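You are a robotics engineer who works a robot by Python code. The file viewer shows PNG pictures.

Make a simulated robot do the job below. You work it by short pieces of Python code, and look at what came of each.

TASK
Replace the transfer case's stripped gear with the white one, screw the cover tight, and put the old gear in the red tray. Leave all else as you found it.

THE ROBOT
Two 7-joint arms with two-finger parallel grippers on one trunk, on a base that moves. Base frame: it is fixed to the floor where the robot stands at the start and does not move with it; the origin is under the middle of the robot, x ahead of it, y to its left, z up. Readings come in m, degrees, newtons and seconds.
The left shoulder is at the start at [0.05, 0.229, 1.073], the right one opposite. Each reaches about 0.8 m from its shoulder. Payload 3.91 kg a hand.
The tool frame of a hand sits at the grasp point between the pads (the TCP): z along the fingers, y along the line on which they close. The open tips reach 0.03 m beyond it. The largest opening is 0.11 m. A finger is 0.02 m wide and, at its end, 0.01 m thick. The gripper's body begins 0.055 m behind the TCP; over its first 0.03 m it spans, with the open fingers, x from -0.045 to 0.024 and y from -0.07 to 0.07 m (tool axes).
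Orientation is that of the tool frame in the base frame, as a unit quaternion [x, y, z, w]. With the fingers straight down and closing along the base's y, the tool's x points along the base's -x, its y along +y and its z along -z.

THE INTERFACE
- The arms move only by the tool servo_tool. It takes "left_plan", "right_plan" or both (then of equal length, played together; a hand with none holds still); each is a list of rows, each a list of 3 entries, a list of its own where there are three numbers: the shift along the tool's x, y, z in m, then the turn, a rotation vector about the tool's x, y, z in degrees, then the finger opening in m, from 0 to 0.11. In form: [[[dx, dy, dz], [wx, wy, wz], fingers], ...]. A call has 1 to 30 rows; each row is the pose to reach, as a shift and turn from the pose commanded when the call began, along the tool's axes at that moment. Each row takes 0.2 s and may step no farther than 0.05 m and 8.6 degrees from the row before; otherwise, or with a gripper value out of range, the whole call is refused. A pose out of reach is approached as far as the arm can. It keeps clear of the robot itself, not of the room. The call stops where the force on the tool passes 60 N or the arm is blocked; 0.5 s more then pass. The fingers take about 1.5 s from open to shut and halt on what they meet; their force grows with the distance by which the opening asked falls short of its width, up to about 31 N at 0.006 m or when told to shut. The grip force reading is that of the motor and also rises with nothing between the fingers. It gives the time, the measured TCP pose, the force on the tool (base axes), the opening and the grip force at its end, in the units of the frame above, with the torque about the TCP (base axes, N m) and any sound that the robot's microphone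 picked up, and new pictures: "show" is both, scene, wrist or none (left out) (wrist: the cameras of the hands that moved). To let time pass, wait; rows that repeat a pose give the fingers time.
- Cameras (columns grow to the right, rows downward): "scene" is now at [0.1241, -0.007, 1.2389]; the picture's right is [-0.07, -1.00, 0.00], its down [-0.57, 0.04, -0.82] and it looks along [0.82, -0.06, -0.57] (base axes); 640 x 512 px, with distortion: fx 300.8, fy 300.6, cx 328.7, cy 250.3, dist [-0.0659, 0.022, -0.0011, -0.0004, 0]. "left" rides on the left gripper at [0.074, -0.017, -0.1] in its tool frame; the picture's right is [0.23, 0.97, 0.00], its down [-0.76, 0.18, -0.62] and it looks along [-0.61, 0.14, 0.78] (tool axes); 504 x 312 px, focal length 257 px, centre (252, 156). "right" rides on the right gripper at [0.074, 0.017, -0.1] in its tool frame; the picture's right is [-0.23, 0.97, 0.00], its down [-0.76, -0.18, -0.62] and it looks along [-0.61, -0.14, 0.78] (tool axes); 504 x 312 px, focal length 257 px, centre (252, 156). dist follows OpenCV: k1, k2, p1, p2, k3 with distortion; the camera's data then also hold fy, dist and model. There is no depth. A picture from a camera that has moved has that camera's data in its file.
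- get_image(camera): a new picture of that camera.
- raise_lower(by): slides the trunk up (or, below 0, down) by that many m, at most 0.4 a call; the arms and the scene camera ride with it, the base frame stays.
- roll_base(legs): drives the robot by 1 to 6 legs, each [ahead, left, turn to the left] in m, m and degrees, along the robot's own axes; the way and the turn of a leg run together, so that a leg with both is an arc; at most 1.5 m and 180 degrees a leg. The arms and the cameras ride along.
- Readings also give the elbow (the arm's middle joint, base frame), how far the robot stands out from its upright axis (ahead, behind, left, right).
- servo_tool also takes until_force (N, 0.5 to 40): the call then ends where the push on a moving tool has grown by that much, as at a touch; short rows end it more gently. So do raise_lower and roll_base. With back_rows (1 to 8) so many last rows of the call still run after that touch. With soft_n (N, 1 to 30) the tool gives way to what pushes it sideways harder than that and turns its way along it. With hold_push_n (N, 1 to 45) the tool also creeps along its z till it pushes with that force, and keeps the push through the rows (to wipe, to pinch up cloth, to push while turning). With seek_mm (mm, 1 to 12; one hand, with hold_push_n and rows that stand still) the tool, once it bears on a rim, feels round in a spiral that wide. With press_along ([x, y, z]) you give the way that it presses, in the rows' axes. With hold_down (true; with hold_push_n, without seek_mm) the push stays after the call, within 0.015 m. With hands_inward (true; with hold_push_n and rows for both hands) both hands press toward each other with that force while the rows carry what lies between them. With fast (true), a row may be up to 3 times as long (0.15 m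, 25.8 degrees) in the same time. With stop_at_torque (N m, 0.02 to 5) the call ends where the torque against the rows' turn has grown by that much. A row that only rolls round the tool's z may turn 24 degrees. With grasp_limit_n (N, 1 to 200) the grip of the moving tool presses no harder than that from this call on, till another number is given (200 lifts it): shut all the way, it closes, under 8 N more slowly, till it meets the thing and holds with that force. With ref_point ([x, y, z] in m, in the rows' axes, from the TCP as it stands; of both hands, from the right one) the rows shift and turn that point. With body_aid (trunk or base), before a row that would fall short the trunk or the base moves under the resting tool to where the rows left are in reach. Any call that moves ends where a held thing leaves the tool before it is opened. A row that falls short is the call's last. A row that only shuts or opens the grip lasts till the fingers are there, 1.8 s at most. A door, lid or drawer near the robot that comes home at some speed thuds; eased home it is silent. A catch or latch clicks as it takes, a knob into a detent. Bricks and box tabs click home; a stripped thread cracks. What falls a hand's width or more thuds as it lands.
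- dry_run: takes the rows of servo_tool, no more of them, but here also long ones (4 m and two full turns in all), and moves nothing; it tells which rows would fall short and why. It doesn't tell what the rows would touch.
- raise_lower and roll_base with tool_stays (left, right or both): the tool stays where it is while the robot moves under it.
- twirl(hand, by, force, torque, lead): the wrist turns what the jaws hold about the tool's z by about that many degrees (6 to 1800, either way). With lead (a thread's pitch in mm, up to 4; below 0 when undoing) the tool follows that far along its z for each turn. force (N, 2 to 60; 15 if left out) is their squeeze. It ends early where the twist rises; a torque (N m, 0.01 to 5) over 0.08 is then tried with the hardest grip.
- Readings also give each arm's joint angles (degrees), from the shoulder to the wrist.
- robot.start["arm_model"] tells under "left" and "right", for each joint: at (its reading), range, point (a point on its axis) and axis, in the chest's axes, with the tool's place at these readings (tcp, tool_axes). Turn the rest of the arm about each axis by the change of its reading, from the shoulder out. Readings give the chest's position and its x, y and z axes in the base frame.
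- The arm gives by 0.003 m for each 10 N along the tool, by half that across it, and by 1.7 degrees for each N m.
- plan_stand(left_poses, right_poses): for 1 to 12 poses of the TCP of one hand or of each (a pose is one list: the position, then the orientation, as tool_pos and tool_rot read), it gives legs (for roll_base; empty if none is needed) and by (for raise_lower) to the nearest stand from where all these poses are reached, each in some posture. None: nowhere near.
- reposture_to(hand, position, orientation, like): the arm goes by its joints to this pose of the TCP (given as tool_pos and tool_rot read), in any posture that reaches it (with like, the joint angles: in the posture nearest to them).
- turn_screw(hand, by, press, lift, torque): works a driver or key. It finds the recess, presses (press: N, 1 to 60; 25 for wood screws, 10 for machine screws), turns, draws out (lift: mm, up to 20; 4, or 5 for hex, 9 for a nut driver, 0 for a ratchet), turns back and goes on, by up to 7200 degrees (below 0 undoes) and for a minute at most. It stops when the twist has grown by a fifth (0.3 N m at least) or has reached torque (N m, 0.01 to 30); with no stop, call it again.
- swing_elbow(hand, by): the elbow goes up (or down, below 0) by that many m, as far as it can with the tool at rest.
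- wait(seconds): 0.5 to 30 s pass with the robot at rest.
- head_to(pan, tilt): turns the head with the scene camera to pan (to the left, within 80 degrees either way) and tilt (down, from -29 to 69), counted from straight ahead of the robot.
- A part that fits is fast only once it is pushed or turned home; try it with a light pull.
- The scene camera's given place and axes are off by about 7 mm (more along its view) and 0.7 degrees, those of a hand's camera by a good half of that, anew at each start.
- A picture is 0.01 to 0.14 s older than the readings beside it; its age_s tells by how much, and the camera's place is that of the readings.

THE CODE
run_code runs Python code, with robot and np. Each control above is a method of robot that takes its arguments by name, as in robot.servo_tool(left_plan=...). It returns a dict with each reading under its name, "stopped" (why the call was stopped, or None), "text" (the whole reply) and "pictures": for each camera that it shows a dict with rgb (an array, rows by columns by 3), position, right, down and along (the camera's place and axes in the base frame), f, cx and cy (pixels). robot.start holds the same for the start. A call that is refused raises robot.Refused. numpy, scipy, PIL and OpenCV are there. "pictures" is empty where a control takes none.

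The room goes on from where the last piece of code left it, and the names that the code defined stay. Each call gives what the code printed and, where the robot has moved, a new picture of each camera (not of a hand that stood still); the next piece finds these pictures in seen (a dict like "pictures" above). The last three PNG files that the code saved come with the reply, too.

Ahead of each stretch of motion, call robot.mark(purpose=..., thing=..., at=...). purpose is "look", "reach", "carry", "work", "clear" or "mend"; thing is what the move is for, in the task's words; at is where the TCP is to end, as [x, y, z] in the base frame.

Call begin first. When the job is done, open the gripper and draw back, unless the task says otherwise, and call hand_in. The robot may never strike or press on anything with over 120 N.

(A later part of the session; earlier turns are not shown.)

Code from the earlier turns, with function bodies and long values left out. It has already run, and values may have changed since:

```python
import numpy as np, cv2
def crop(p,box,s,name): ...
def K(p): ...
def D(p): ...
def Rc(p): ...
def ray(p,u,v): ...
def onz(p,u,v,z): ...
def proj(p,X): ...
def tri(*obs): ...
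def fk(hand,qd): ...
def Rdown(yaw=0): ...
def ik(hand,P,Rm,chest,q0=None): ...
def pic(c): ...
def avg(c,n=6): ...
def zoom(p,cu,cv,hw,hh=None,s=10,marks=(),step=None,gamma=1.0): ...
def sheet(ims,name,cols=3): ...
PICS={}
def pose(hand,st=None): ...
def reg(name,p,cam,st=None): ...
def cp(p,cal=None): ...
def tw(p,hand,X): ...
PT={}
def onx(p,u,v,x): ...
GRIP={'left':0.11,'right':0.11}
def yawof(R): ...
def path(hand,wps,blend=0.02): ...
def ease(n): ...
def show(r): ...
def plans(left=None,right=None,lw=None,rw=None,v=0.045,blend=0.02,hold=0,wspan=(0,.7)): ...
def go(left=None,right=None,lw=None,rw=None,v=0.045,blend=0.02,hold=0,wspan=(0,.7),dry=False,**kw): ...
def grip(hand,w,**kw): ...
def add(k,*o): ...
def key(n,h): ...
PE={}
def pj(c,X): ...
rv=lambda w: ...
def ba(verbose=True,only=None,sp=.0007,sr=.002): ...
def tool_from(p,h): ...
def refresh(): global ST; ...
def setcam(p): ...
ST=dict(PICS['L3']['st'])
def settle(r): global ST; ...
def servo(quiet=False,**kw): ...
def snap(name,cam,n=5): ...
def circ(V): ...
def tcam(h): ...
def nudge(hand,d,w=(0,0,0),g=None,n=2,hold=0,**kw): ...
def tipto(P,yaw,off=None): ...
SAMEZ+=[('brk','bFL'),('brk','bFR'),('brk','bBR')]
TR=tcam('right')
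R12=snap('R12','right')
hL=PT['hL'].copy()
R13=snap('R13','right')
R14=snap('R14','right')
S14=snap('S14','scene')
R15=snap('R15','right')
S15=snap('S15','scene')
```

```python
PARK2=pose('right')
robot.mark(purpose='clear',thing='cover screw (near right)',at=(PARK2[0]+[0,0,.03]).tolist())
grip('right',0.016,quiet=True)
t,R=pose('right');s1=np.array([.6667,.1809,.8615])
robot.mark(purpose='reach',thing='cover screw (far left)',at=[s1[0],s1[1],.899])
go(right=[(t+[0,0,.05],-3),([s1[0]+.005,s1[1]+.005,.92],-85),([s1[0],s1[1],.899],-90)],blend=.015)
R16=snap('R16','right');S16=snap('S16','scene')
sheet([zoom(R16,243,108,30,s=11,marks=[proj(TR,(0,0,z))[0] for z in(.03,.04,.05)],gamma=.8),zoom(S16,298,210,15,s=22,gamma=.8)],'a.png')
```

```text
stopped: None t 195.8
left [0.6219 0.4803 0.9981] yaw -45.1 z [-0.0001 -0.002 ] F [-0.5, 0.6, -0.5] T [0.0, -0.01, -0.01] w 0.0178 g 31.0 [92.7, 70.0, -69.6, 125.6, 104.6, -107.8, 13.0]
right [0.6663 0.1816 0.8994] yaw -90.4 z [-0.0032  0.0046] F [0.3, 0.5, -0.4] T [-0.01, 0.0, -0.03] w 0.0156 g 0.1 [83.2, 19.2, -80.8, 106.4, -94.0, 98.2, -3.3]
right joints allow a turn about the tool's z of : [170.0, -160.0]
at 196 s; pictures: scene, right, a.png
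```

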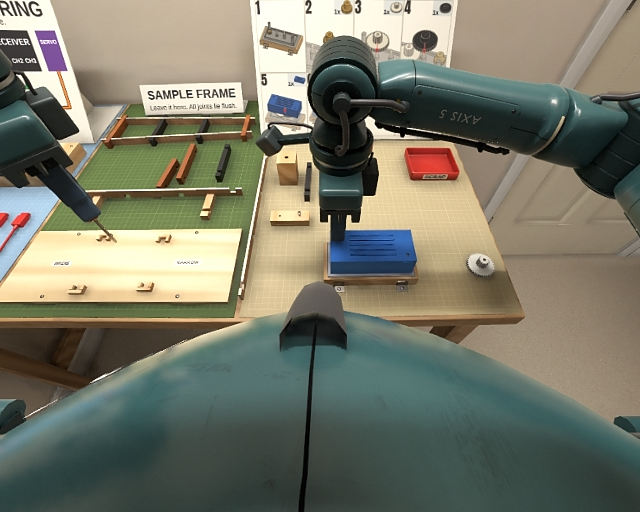

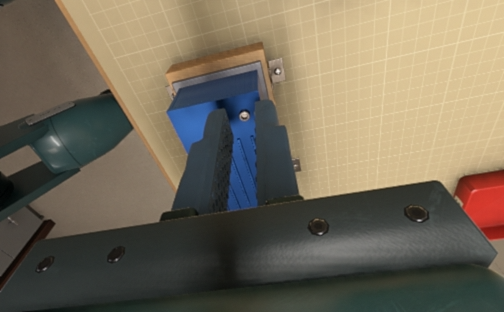

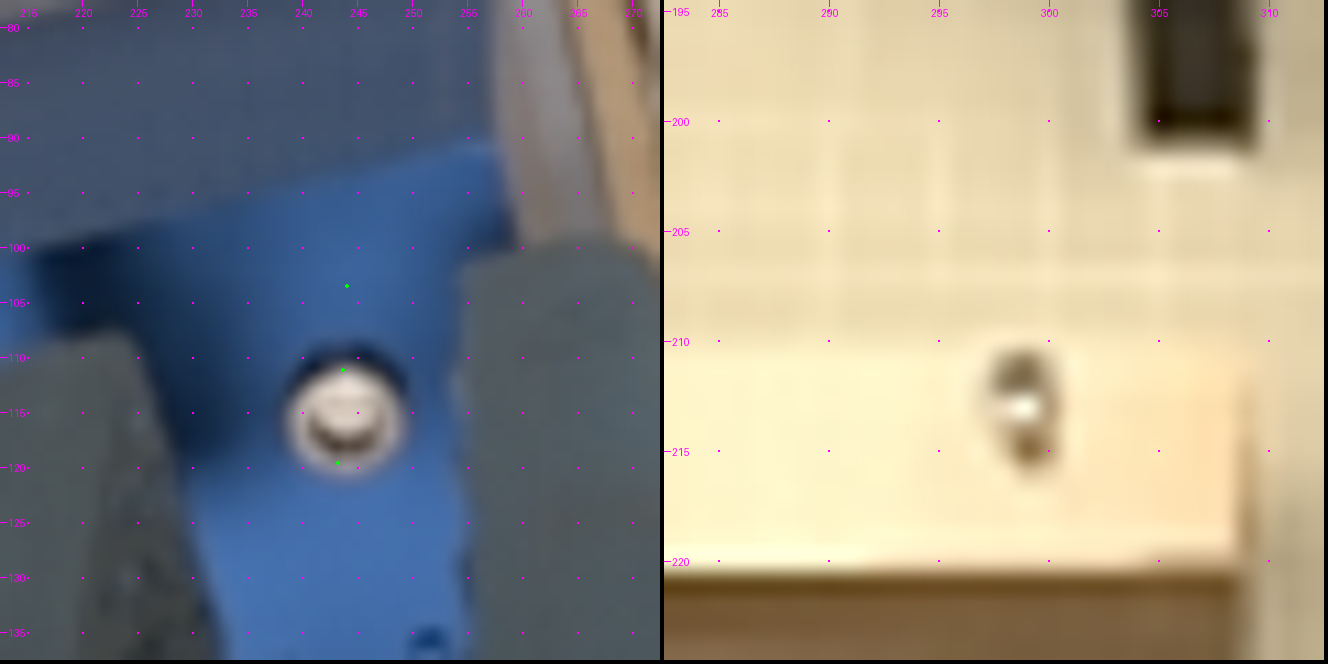

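```python
e=onz(TR,243.9,115.8,.037);print(e)
nudge('right',[e[0],e[1],.0103],n=3,until_force=4)
R17=snap('R17','right')
sheet([zoom(R17,243,116,30,s=12,marks=[proj(TR,(0,0,z))[0] for z in(.0268,)],gamma=.7)],'a.png')
```

```text
[-0.0015 -0.0002  0.037 ]
stopped: None t 196.7
left [0.6218 0.4803 0.9981] yaw -45.1 z [ 0.0009 -0.0024] F [0.3, -0.5, -0.5] T [-0.02, 0.0, -0.01] w 0.0178 g 31.0 [92.7, 69.9, -69.6, 125.6, 104.6, -107.7, 13.0]
right [0.6667 0.1802 0.8889] yaw -90.2 z [-0.0033  0.0051] F [-0.4, 1.1, 0.9] T [0.02, -0.01, 0.04] w 0.0156 g 0.1 [82.2, 19.6, -81.6, 106.6, -95.2, 97.3, -3.7]
right joints allow a turn about the tool's z of : [180.0, -160.0]
at 197 s; pictures: scene, right, a.png
```

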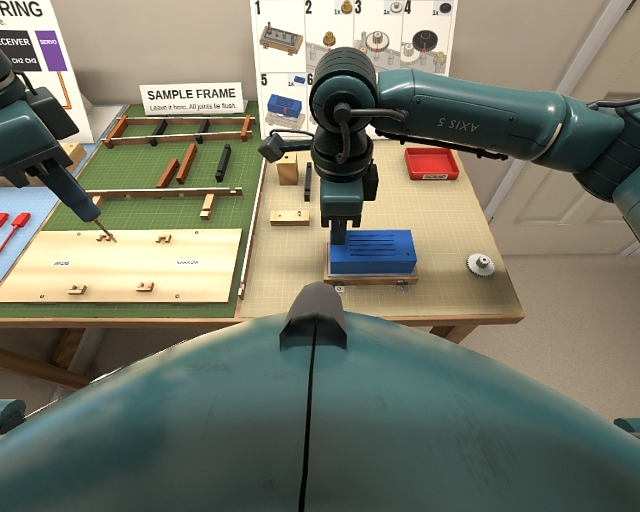

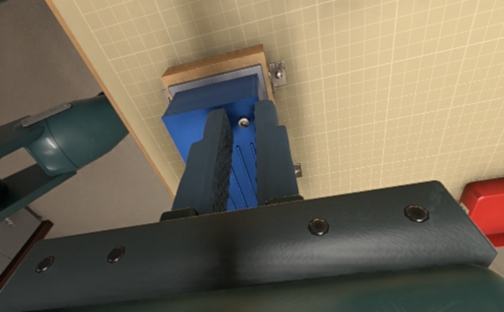

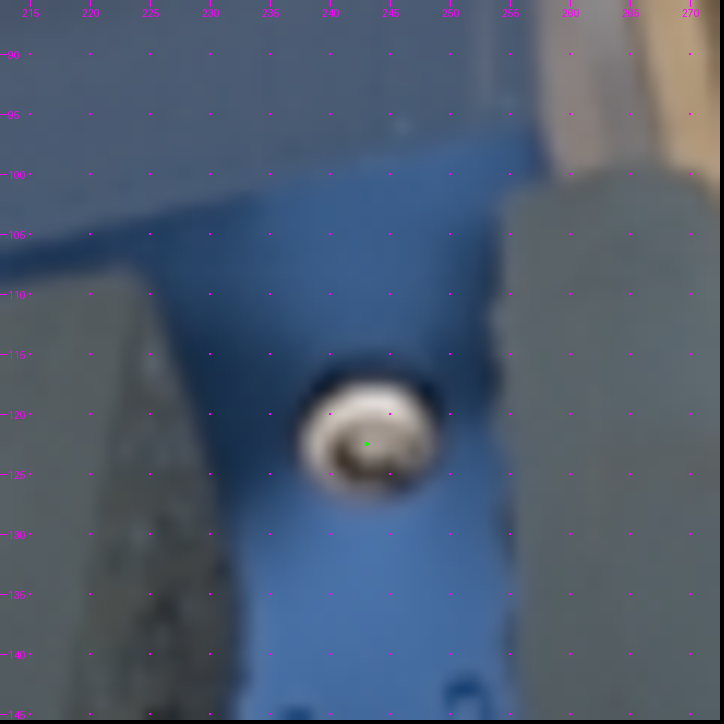

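```python
robot.mark(purpose='work',thing='cover screw (far left)',at=[s1[0],s1[1],.894])
r=robot.twirl(hand='right',by=-1800,force=15,lead=-0.6);settle(r);show(ST)
R18=snap('R18','right');S18=snap('S18','scene')
sheet([zoom(R18,243,116,30,s=12,marks=[proj(TR,(0,0,z))[0] for z in(.0268,)],gamma=.7)],'a.png')
```

```text
stopped: it has come off its thread and is still held t 257.0
left [0.6219 0.4803 0.9981] yaw -45.1 z [-0.0001 -0.002 ] F [0.0, -0.9, -0.2] T [-0.04, 0.0, 0.03] w 0.0178 g 31.1 [92.7, 70.0, -69.6, 125.6, 104.6, -107.8, 13.0]
right [0.6661 0.1807 0.8954] yaw 49.9 z [-0.0008  0.0086] F [-0.1, 0.5, 0.3] T [0.0, -0.02, 0.01] w 0.0054 g 15.9 [85.7, 20.1, -84.1, 106.9, -92.5, 94.9, -143.5]
fingers rolled : -1221.0
strokes : 10
at 257 s; pictures: scene, right, a.png
```

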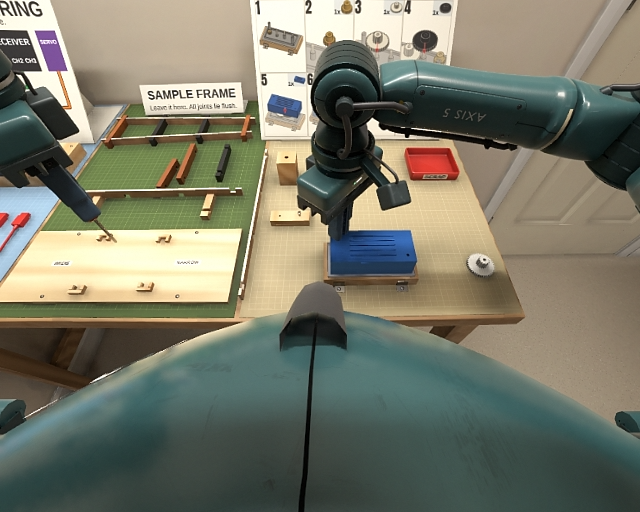

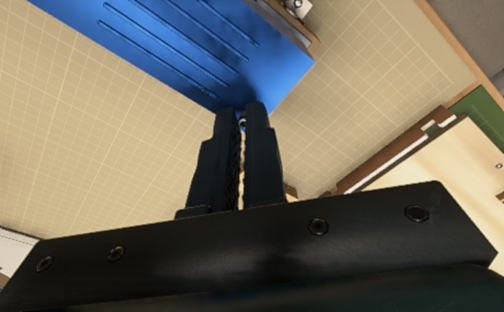

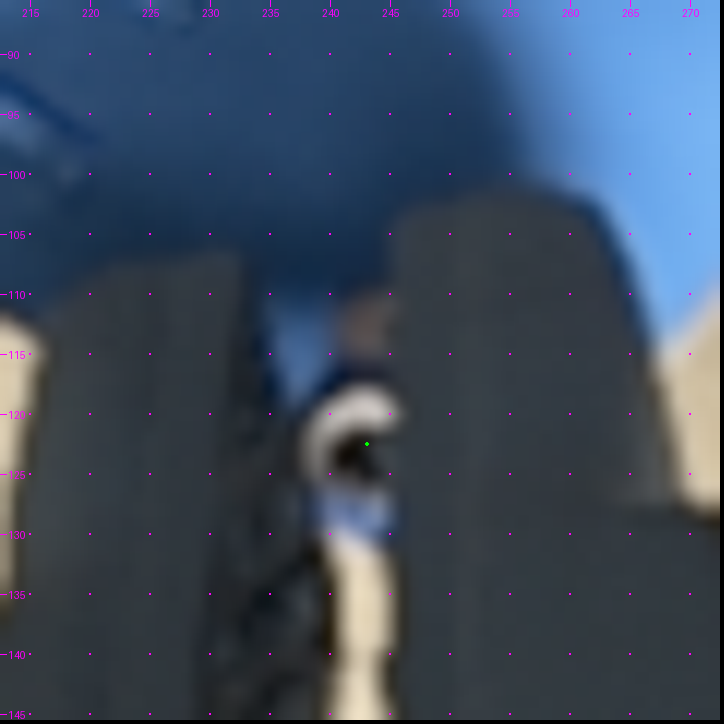

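```python
GRIP['right']=0.0
t,R=pose('right')
robot.mark(purpose='carry',thing='cover screw (far left)',at=[hL[0],hL[1],.851])
go(right=[(t+[0,0,.032],None),([hL[0]-.005,hL[1]-.006,.915],0),([hL[0]+.0002,hL[1],.865],0)],v=.03,blend=.012,grasp_limit_n=15)
R19=snap('R19','right');S19=snap('S19','scene')
sheet([zoom(R19,243,108,15,s=22,gamma=.7),zoom(S19,279,210,15,s=22,gamma=.7)],'a.png')
```

```text
stopped: None t 260.4
left [0.6219 0.4803 0.9981] yaw -45.1 z [ 0.0009 -0.0024] F [0.4, 0.1, -1.3] T [-0.01, -0.01, 0.0] w 0.0178 g 30.7 [92.7, 70.0, -69.6, 125.6, 104.6, -107.7, 13.0]
right [0.7482 0.283  0.8654] yaw 0.2 z [-0.0002 -0.0004] F [-0.7, 0.0, 0.1] T [0.01, -0.01, 0.02] w 0.0054 g 15.9 [84.9, -2.6, -87.4, 70.1, -95.8, 90.9, -107.7]
right joints allow a turn about the tool's z of : [280.0, -60.0]
at 260 s; pictures: scene, right, a.png
```

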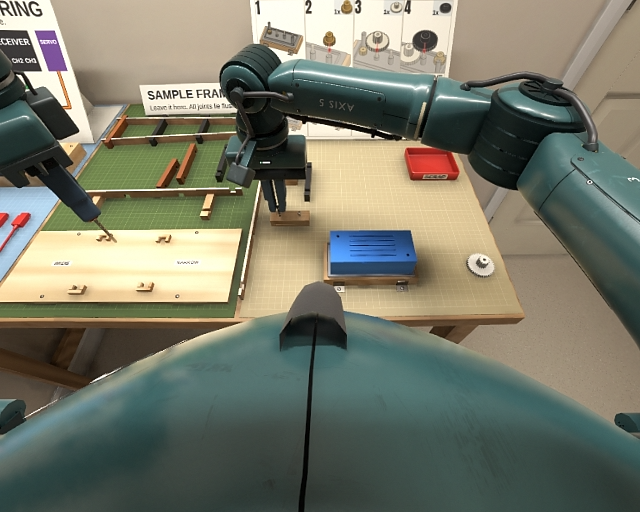

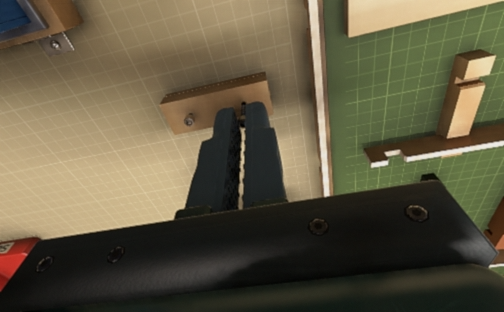

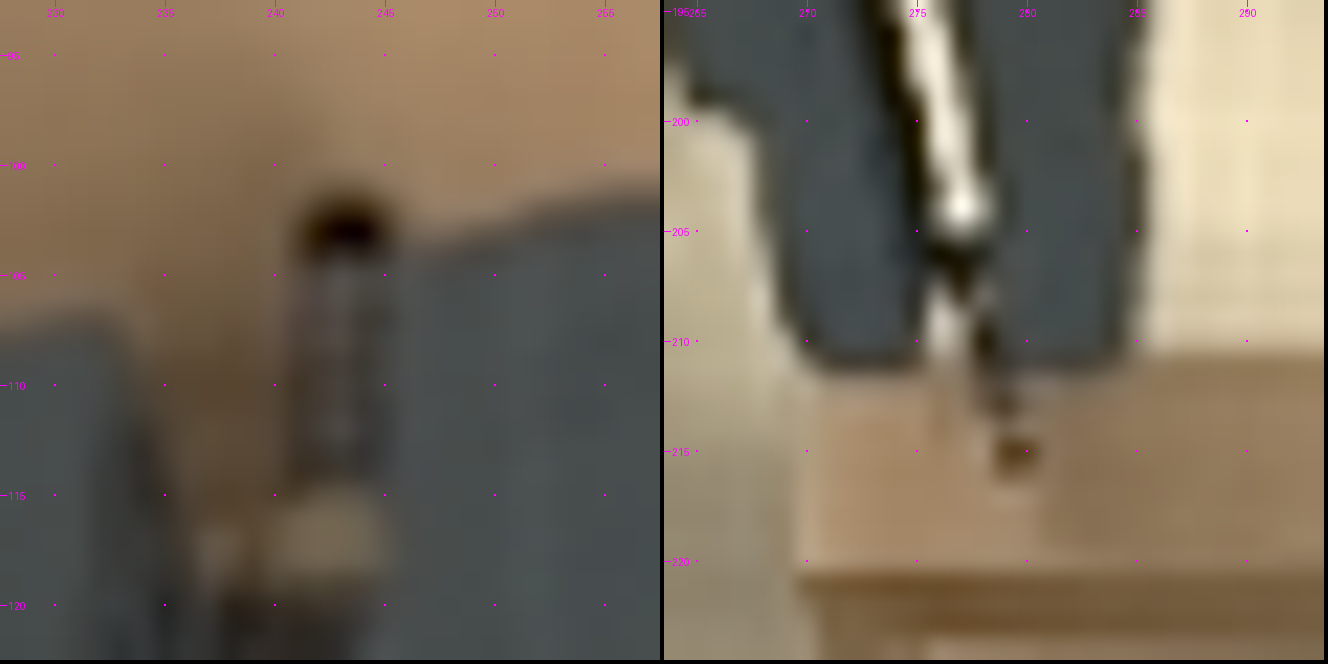

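```python
nudge('right',[0,0,.0165],n=8,until_force=2.5)
R20=snap('R20','right');S20=snap('S20','scene')
sheet([zoom(R20,243,112,15,s=22,gamma=.7),zoom(S20,279,210,15,s=22,gamma=.7)],'a.png')
```

```text
stopped: stopped in row 8 (right hand): the force on the tool changed by as much as was asked; the commanded pose now lies on the row's line, as far along as the tool got t 262.8
left [0.6219 0.4803 0.9981] yaw -45.1 z [-0.0001 -0.002 ] F [0.0, -0.3, 0.5] T [-0.02, 0.01, 0.01] w 0.0178 g 31.0 [92.7, 70.0, -69.6, 125.6, 104.6, -107.8, 13.0]
right [0.7489 0.2826 0.8502] yaw 0.2 z [-0.0001  0.0016] F [-0.2, -0.3, -0.7] T [-0.03, 0.03, 0.01] w 0.0054 g 15.5 [83.6, -2.6, -88.4, 69.7, -96.7, 89.5, -108.0]
right joints allow a turn about the tool's z of : [280.0, -60.0]
stopped in row 8 (right hand) : the force on the tool changed by as much as was asked; the commanded pose now lies on the row's line, as far along as the tool got
at 263 s; pictures: scene, right, a.png
```

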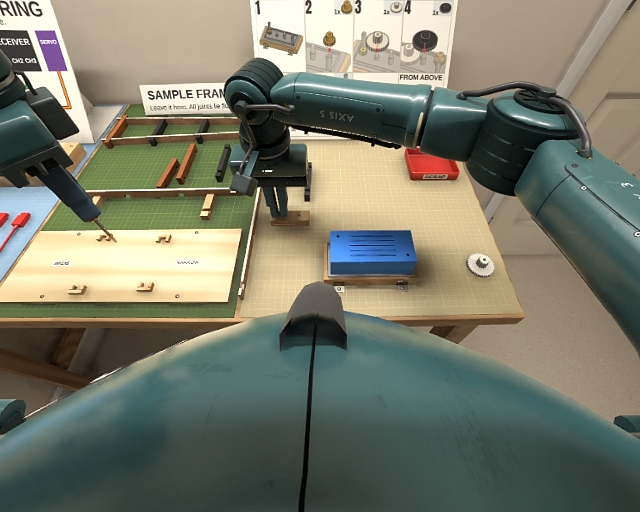

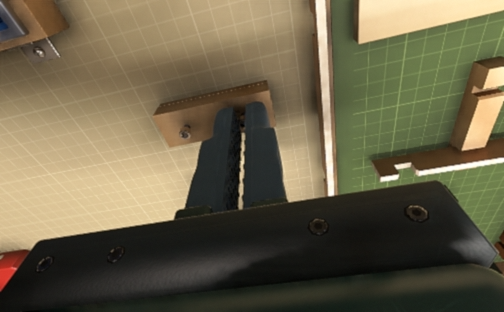

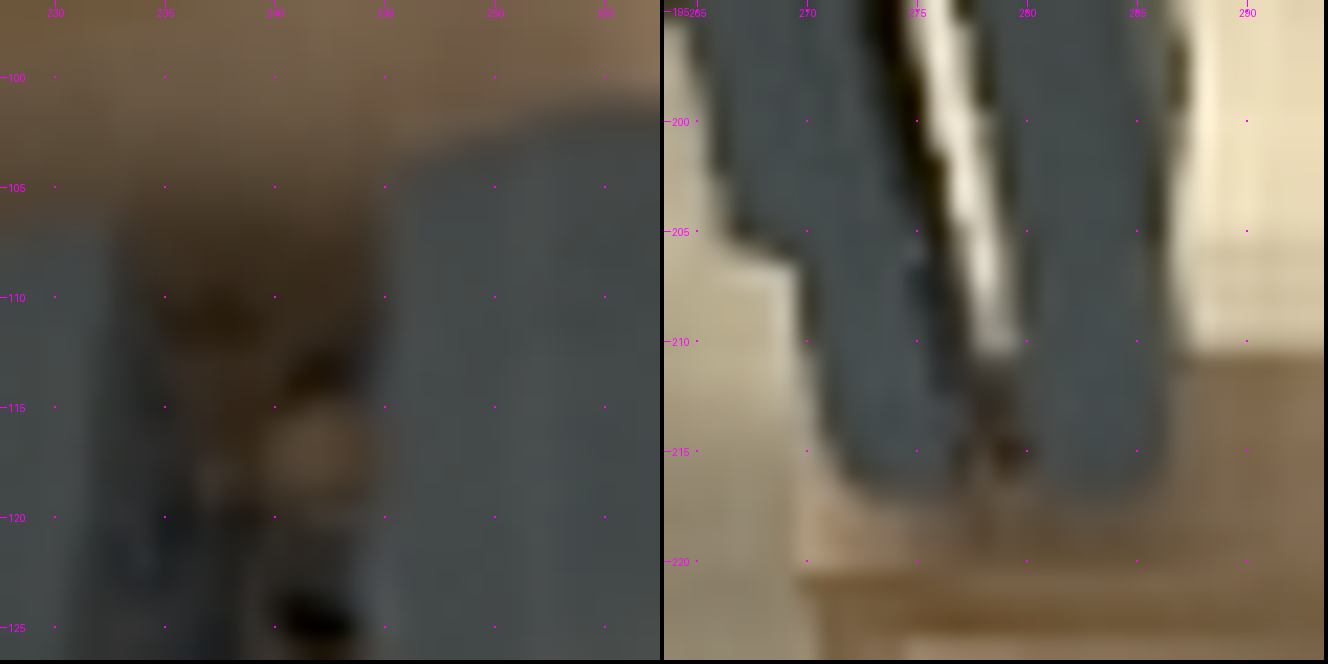

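```python
PARK1=pose('right')
robot.mark(purpose='clear',thing='cover screw (far left)',at=(PARK1[0]+[0,0,.03]).tolist())
grip('right',0.016,quiet=True)
t,R=pose('right');COV=np.array([.6491,.1298,.865])
print('cover bottom',onx(cp('S2'),330,271.3,.6198),'plate',onx(cp('S2'),327,273.5,.6155))
robot.mark(purpose='reach',thing='cover',at=COV.tolist())
go(right=[(t+[0,0,.055],-3),([COV[0],COV[1],.915],-89.5),(COV,-89.5)],blend=.015,rw=.078,wspan=(.1,.8))
R21=snap('R21','right');S21=snap('S21','scene')
zoom(R21,252,110,150,110,s=4).save('a.png')
```

```text
cover bottom [0.6198 0.1925 0.8225] plate [0.6155 0.1971 0.8232]
stopped: None t 267.0
left [0.6219 0.4803 0.9981] yaw -45.1 z [-0.    -0.002] F [-0.2, 0.3, -0.6] T [0.01, 0.02, 0.01] w 0.0178 g 31.3 [92.7, 70.0, -69.6, 125.6, 104.6, -107.8, 13.0]
right [0.648  0.1315 0.8651] yaw -89.6 z [ 0.0037 -0.0016] F [0.2, -0.2, 0.0] T [-0.01, -0.03, -0.02] w 0.0787 g 0.1 [81.6, 29.5, -85.6, 116.2, -96.7, 93.5, -4.2]
right joints allow a turn about the tool's z of : [180.0, -160.0]
at 267 s; pictures: scene, right, a.png
```

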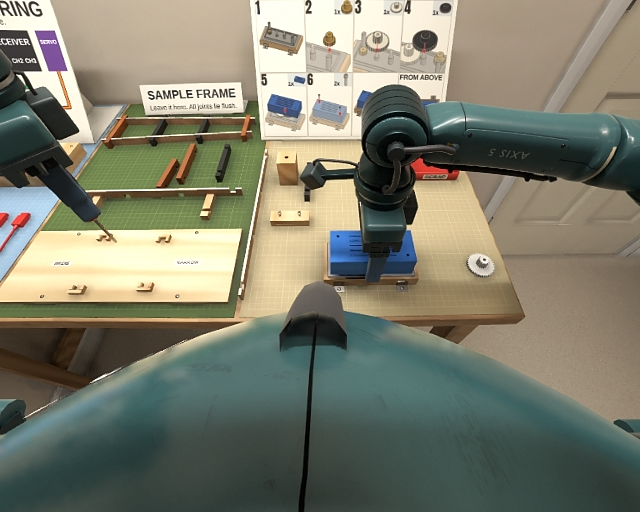

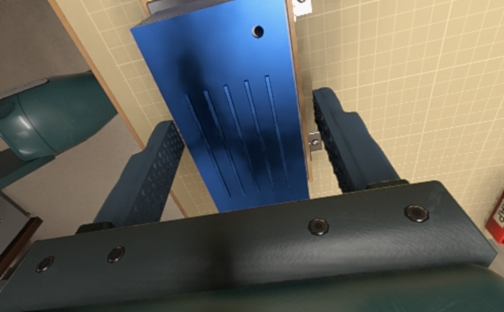

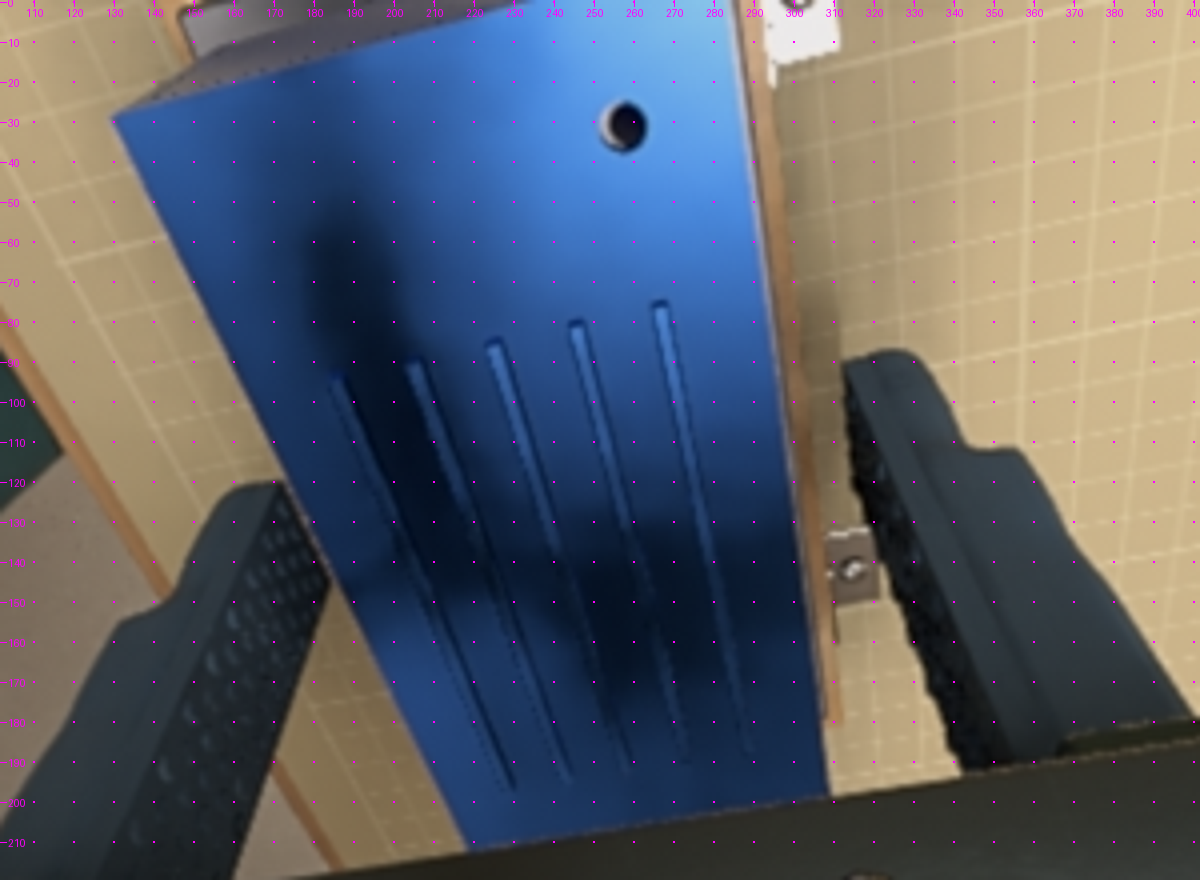

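```python
print([onz(TR,u,v,.007)*1000 for u,v in[(129.3,28.5),(218.5,211),(284,0),(309,198)]])
grip('right',0.0,grasp_limit_n=20)
COVPOSE=pose('right');R22=snap('R22','right');S22=snap('S22','scene')
assert .052<ST['right_width']<.06
t,R=COVPOSE
robot.mark(purpose='carry',thing='cover',at=[.785,.12,.842])
r=go(right=[(t+[0,0,.04],None)],v=.005,until_force=8)
if r['stopped'] is None:
    go(right=[(t+[0,0,.065],None),([.785,.12,.93],None),([.785,.12,.848],None)],v=.035,blend=.02)
    nudge('right',[0,0,.012],n=5,until_force=3)
R23=snap('R23','right');S23=snap('S23','scene')
zoom(S23,372,255,55,40,s=10).save('a.png')
```

```text
[array([ 61.2064, -28.2679,   7.    ]), array([-48.3107, -27.9361,   7.    ]), array([57.2442, 30.0216,  7.    ]), array([-49.1448,  29.3447,   7.    ])]
stopped: None t 268.3
left [0.6221 0.4803 0.998 ] yaw -45.1 z [-0.0002 -0.002 ] F [-0.1, 0.4, -1.1] T [-0.01, 0.0, 0.01] w 0.0178 g 31.1 [92.7, 70.0, -69.6, 125.6, 104.6, -107.8, 13.0]
right [0.6484 0.1307 0.8662] yaw -89.6 z [ 0.0037 -0.0016] F [2.9, 0.0, 0.4] T [-0.05, -0.04, -0.02] w 0.0578 g 18.1 [81.7, 29.5, -85.5, 116.2, -96.6, 93.6, -4.2]
left_mean force : [-0.08, -0.02, -0.47]
right_mean force : [0.81, 0.01, -0.1]
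right joints allow a turn about the tool's z of : [180.0, -160.0]
stopped: None t 270.8
left [0.622  0.4803 0.9981] yaw -45.1 z [-0.0001 -0.002 ] F [-1.0, -1.3, -0.6] T [0.0, 0.0, -0.01] w 0.0178 g 31.4 [92.7, 70.0, -69.6, 125.6, 104.6, -107.8, 13.0]
right [0.6477 0.1314 0.9048] yaw -89.6 z [-0.0001 -0.0018] F [0.1, 0.7, -1.2] T [0.0, 0.01, -0.01] w 0.0578 g 18.7 [85.4, 29.3, -81.9, 116.3, -91.1, 97.0, -3.7]
right joints allow a turn about the tool's z of : [170.0, -160.0]
stopped: None t 273.0
left [0.622  0.4803 0.9981] yaw -45.1 z [-0.0001 -0.002 ] F [0.2, -0.2, 0.0] T [0.01, -0.02, 0.0] w 0.0178 g 31.5 [92.7, 70.0, -69.6, 125.6, 104.6, -107.7, 13.0]
right [0.7849 0.1192 0.8484] yaw -89.6 z [ 0.0015 -0.0014] F [0.7, 0.0, -2.3] T [0.03, 0.01, -0.04] w 0.0578 g 17.9 [81.5, 22.9, -85.1, 84.1, -98.0, 90.8, -29.5]
right joints allow a turn about the tool's z of : [200.0, -140.0]
stopped: stopped in row 5 (right hand): the force on the tool changed by as much as was asked; the commanded pose now lies on the row's line, as far along as the tool got t 274.5
left [0.6218 0.4804 0.998 ] yaw -45.1 z [-0.0001 -0.002 ] F [-0.2, 0.4, -0.3] T [0.04, 0.02, 0.01] w 0.0178 g 30.8 [92.7, 70.0, -69.6, 125.6, 104.6, -107.8, 13.0]
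right [0.7855 0.1192 0.842 ] yaw -89.6 z [ 0.0012 -0.002 ] F [0.5, -0.4, -0.3] T [0.0, -0.03, -0.03] w 0.0578 g 18.6 [81.0, 22.8, -85.4, 83.9, -98.5, 90.1, -29.7]
right joints allow a turn about the tool's z of : [200.0, -140.0]
stopped in row 5 (right hand) : the force on the tool changed by as much as was asked; the commanded pose now lies on the row's line, as far along as the tool got
at 275 s; pictures: scene, right, a.png
```

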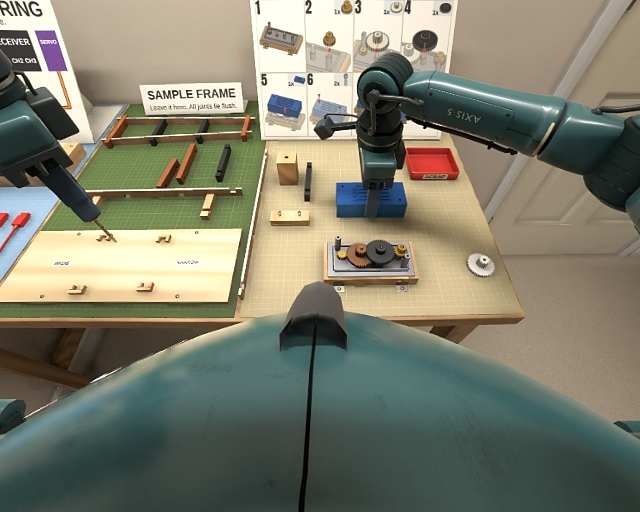

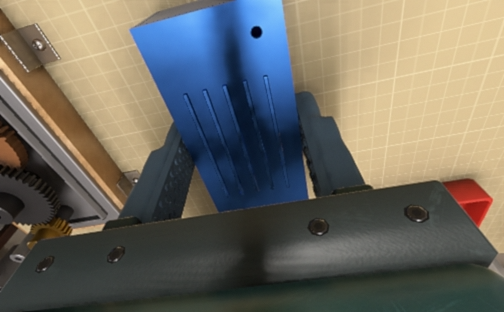

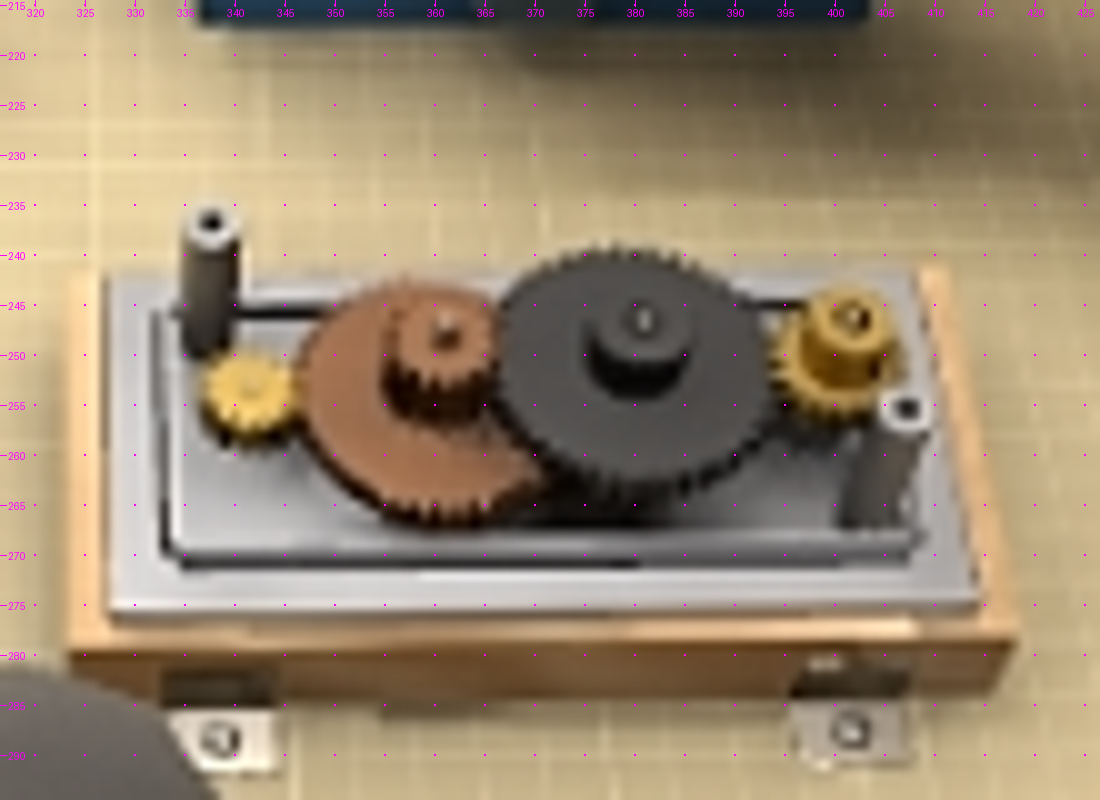

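```python
COVPARK=pose('right')
S=cp('S23');G={k:onx(S,u,v,.6492) for k,(u,v) in dict(brown=(361.2,248.2),black=(380.8,246.7),brass=(401.7,246.3),pin=(341.6,253.3)).items()};print(G)
robot.mark(purpose='clear',thing='cover',at=(COVPARK[0]+[0,0,.05]).tolist())
grip('right',0.072,quiet=True)
t,R=pose('right');g=G['black']
robot.mark(purpose='reach',thing='black gear',at=[g[0],g[1],g[2]+.045])
go(right=[(t+[0,0,.065],None),([g[0],g[1],.915],-90),([g[0],g[1],g[2]+.045],-90)],blend=.015,rw=.032,wspan=(.25,.9))
R24=snap('R24','right');S24=snap('S24','scene')
zoom(R24,240,95,85,80,s=7,gamma=.7).save('a.png')
```

```text
{'brown': array([0.6492, 0.145 , 0.8484]), 'black': array([0.6492, 0.1155, 0.8521]), 'brass': array([0.6492, 0.0836, 0.8529]), 'pin': array([0.6492, 0.1746, 0.8349])}
stopped: None t 277.0
left [0.6218 0.4804 0.9981] yaw -45.1 z [-0.    -0.002] F [0.2, 0.7, -0.6] T [0.02, 0.01, -0.02] w 0.0178 g 31.0 [92.7, 70.0, -69.6, 125.6, 104.6, -107.8, 13.0]
right [0.6476 0.1147 0.8971] yaw -90.1 z [0.0022 0.0018] F [-0.8, 0.0, 1.0] T [-0.03, 0.02, -0.04] w 0.0316 g 0.1 [83.6, 32.4, -81.5, 118.0, -92.5, 96.8, -4.8]
right joints allow a turn about the tool's z of : [180.0, -160.0]
at 277 s; pictures: scene, right, a.png
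```

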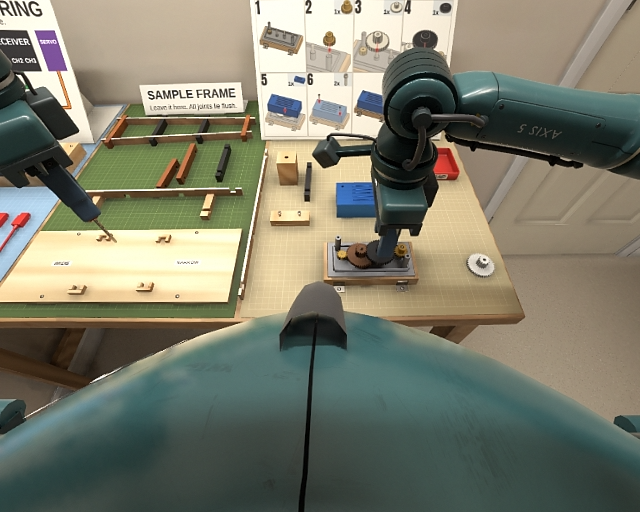

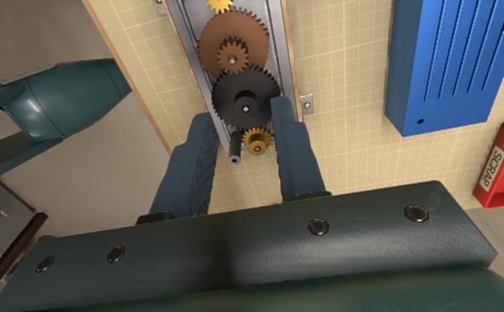

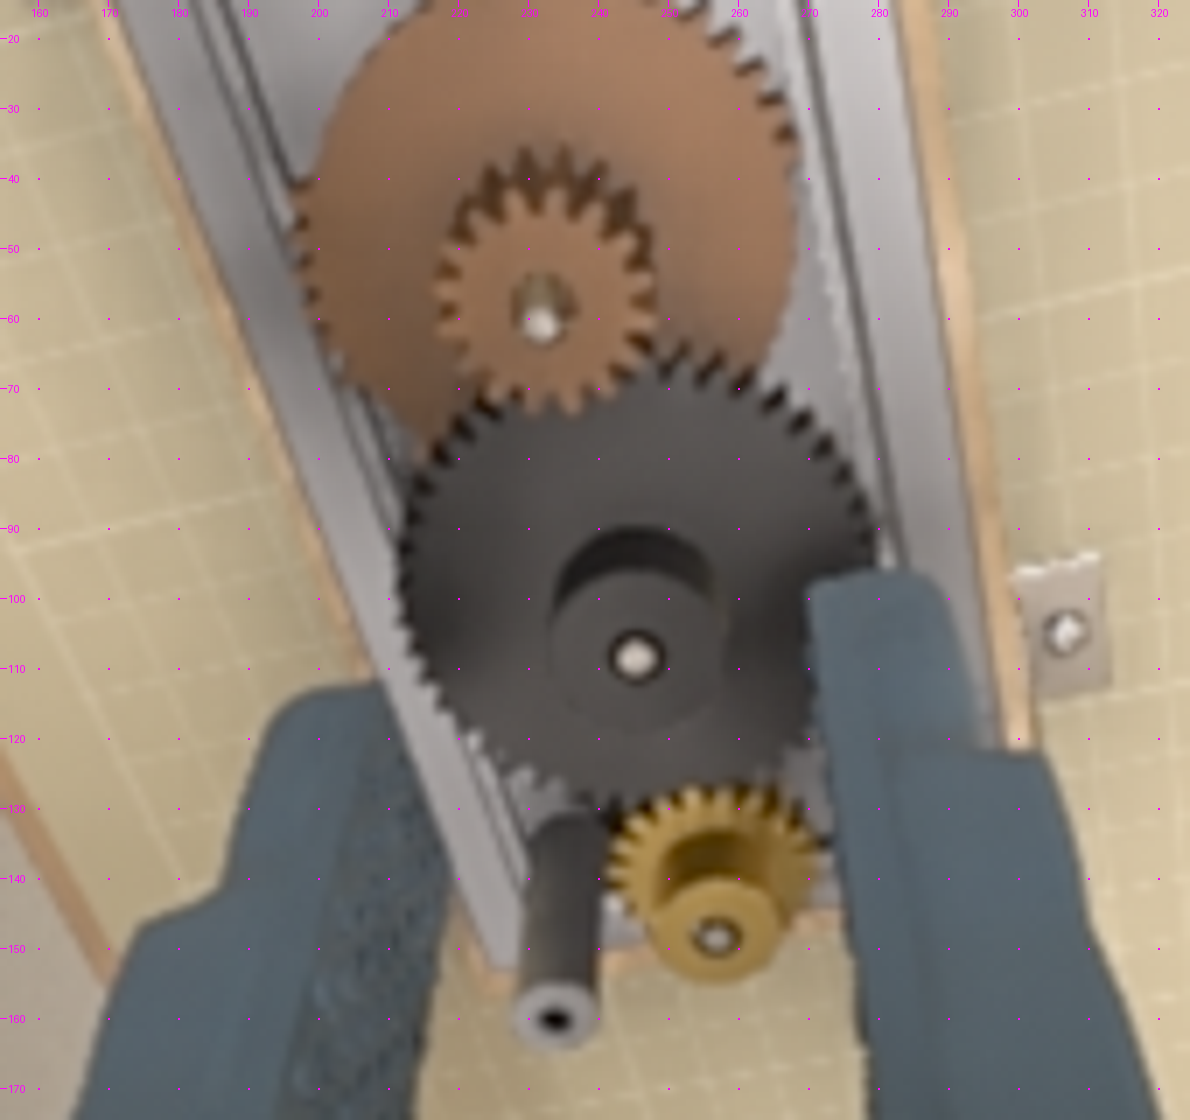

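```python
add('pinK',('R24',245.2,108.4),('S23',380.9,246.5));add('pinB',('R24',231.8,61.0),('S23',361.6,246.7));add('pinO',('R24',256.8,148.5),('S23',401.7,246.3));add('post2',('R24',233.8,160),('S23',407.2,255.3))
add('bBR',('R24',306.7,104.7));add('bFR',('S23',401.5,287.7));add('bFL',('S23',338.5,288.4));add('hubB',('R24',232.1,58),('S23',361.2,248.2))
SAMEZ+=[('pinK','pinB'),('pinK','pinO'),('cFL','cBL')]
ba(only=['s1','s2','cBL','cBR','cFL','cFR','hR','hL','wg','pinK','pinB','pinO','post2','hubB','bBR'])
TR=tcam('right');TL=tcam('left');t,R=pose('right');d=PE[key('R24','right')]
def intool(n,X,h='right'):
    t,R=pose(h,PICS[n]['st']);d=PE.get(key(n,h),np.zeros(6));return (rv(d[3:])@R).T@(X-t-d[:3])
for k in('pinK','pinB','hubB'):print(k,intool('R24',PT[k])*1000)
c=intool('R24',PT['pinK'])
def ring(c,r,z,n=36): return [proj(TR,(c[0]+r*np.cos(a),c[1]+r*np.sin(a),z))[0] for a in np.linspace(0,2*np.pi,n,endpoint=False)]
cb_=intool('R24',PT['pinB'])
zoom(R24,240,75,55,70,s=8,gamma=.7,marks=ring(c,.0075,c[2]+.0005)+ring(c,.0075,c[2]+.0085)+ring(c,.0225,c[2]+.0085,60)+ring(cb_,.009,c[2]+.005)+ring(cb_,.0225,c[2]+.018,60)).save('a.png')
```

```text
T R2 right [0.0096 0.0559 0.03  ] [-0.1158 -1.0507]
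scene [ 3.935  -0.4831 -9.0962] [ 0.0749 -0.0058  0.1862]
left [-2.1896  0.3797 -8.6035] [-0.4791 -0.0027  0.1644]
right [ 4.4772 -1.3868  0.2421] [-0.2435  0.2334 -0.0546]
g [-0.0004  0.0008  0.    ] cost 27.734213715461237
 pe L2 [ 0.2 -0.6 -0.2] [-0.   -0.03 -0.04]
 pe L3 [-0.4  0.   0.1] [-0.04  0.04  0.24]
 pe L5 [-0.2 -0.3  0.1] [-0.02 -0.02 -0.08]
 pe L8 [ 0.  -0.2  0.1] [-0.01 -0.01 -0.02]
 pe L9 [-0.8  0.3 -0. ] [-0.01  0.06  0.03]
 pe R10 [ 1.1  0.3 -0.6] [0.01 0.03 0.02]
 pe R12 [-0.3 -0.4 -0.1] [ 0.03 -0.01 -0.02]
 pe R13 [-0.1  0.3 -0. ] [ 0.   -0.    0.01]
 pe R2 [0.4 0.5 0.3] [ 0.05 -0.03 -0.07]
 pe R24 [ 0.3  0.6 -0.4] [ 0.03 -0.01  0.02]
 pe R3 [ 0.1 -0.2  0.4] [ 0.   -0.01 -0.01]
s1 [0.6666 0.1809 0.8614]
s2 [0.6314 0.0787 0.8613]
cBL [0.6776 0.1933 0.858 ]
cBR [0.6785 0.0668 0.858 ]
cFL [0.6197 0.1923 0.858 ]
cFR [0.6209 0.0665 0.8582]
hR [0.748  0.2474 0.815 ]
hL [0.7478 0.2835 0.815 ]
wg [ 0.6472 -0.0582  0.8197]
pinK [0.6489 0.1153 0.8535]
pinB [0.6487 0.145  0.8535]
pinO [0.6492 0.0834 0.8535]
post2 [0.6313 0.0784 0.8551]
hubB [0.6488 0.1452 0.8493]
bBR [0.6924 0.0797 0.8006]
pinK [-0.0308  0.894  43.2555]
pinB [29.6389  0.7243 43.3471]
hubB [29.906   0.7362 47.5253]
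at 277 s; pictures: a.png
```

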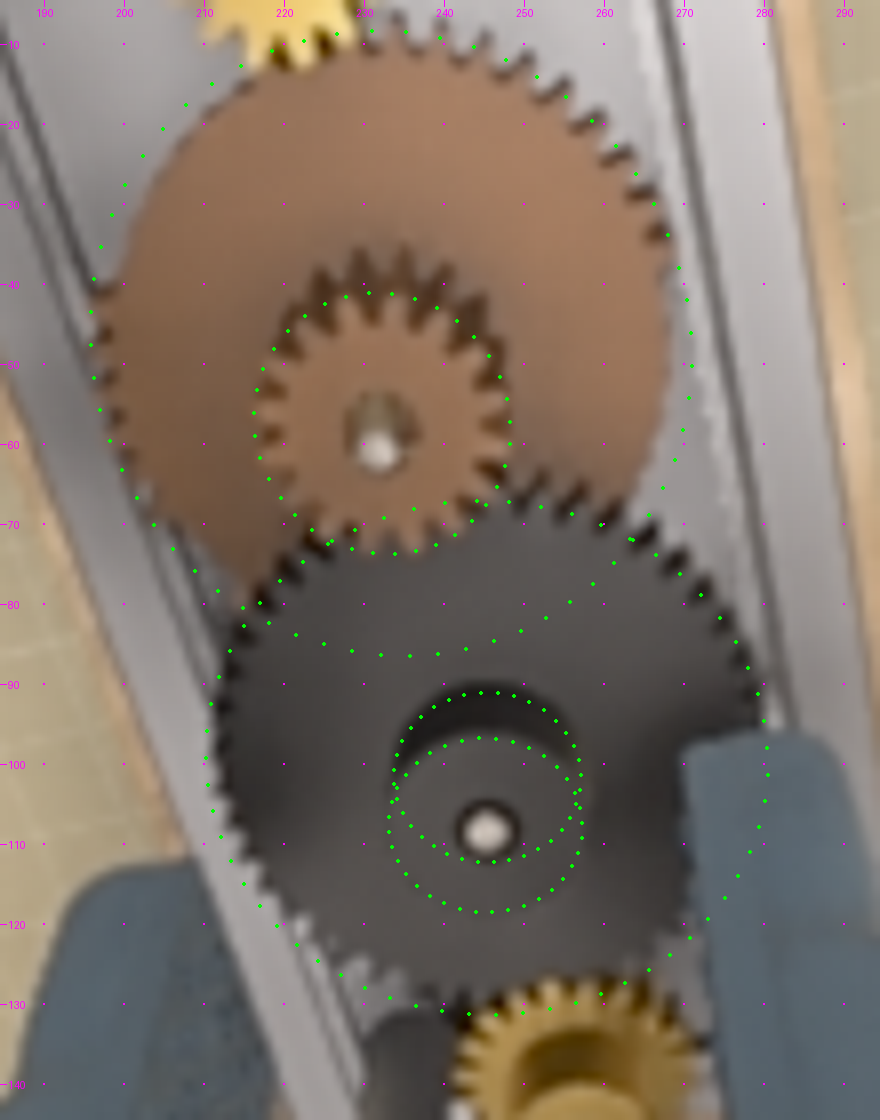

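```python
nudge('right',[0,.0008,.0212],g=.024,n=4,until_force=4,quiet=True)
grip('right',0.0,grasp_limit_n=15)
KPOSE=pose('right');R25=snap('R25','right')
assert .012<ST['right_width']<.018
robot.mark(purpose='carry',thing='black gear',at=[.715,0.0,.836])
r=nudge('right',[0,0,-.022],n=6,until_force=5)
R26=snap('R26','right');S26=snap('S26','scene')
sheet([zoom(R25,240,95,55,70,s=6,gamma=.7),zoom(R26,240,95,55,70,s=6,gamma=.7)],'a.png');zoom(S26,380,250,35,25,s=14,gamma=.7).save('b.png')
```

```text
stopped: None t 279.1
left [0.6219 0.4803 0.9981] yaw -45.1 z [-0.0001 -0.002 ] F [-0.4, -0.5, -0.6] T [-0.01, -0.02, -0.02] w 0.0178 g 31.3 [92.7, 70.0, -69.6, 125.6, 104.6, -107.7, 13.0]
right [0.6492 0.1149 0.8763] yaw -90.2 z [-0.0013  0.0009] F [0.5, -0.8, 0.6] T [0.03, 0.01, 0.01] w 0.0153 g 13.8 [81.4, 32.5, -83.2, 117.5, -95.4, 95.1, -5.5]
left_mean force : [-0.07, 0.0, -0.43]
right_mean force : [-0.44, -0.1, 0.06]
right joints allow a turn about the tool's z of : [180.0, -160.0]
stopped: None t 280.6
left [0.6219 0.4803 0.9981] yaw -45.1 z [-0.    -0.002] F [0.9, 0.8, -0.1] T [0.02, 0.01, -0.01] w 0.0178 g 30.8 [92.7, 70.0, -69.6, 125.6, 104.6, -107.8, 13.0]
right [0.6484 0.1149 0.8982] yaw -90.2 z [-0.0006  0.0023] F [-0.4, -0.2, -0.1] T [0.03, -0.01, 0.0] w 0.0153 g 14.1 [83.6, 32.3, -81.2, 117.6, -92.3, 97.1, -5.1]
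right joints allow a turn about the tool's z of : [180.0, -160.0]
at 281 s; pictures: scene, right, a.png, b.png
```

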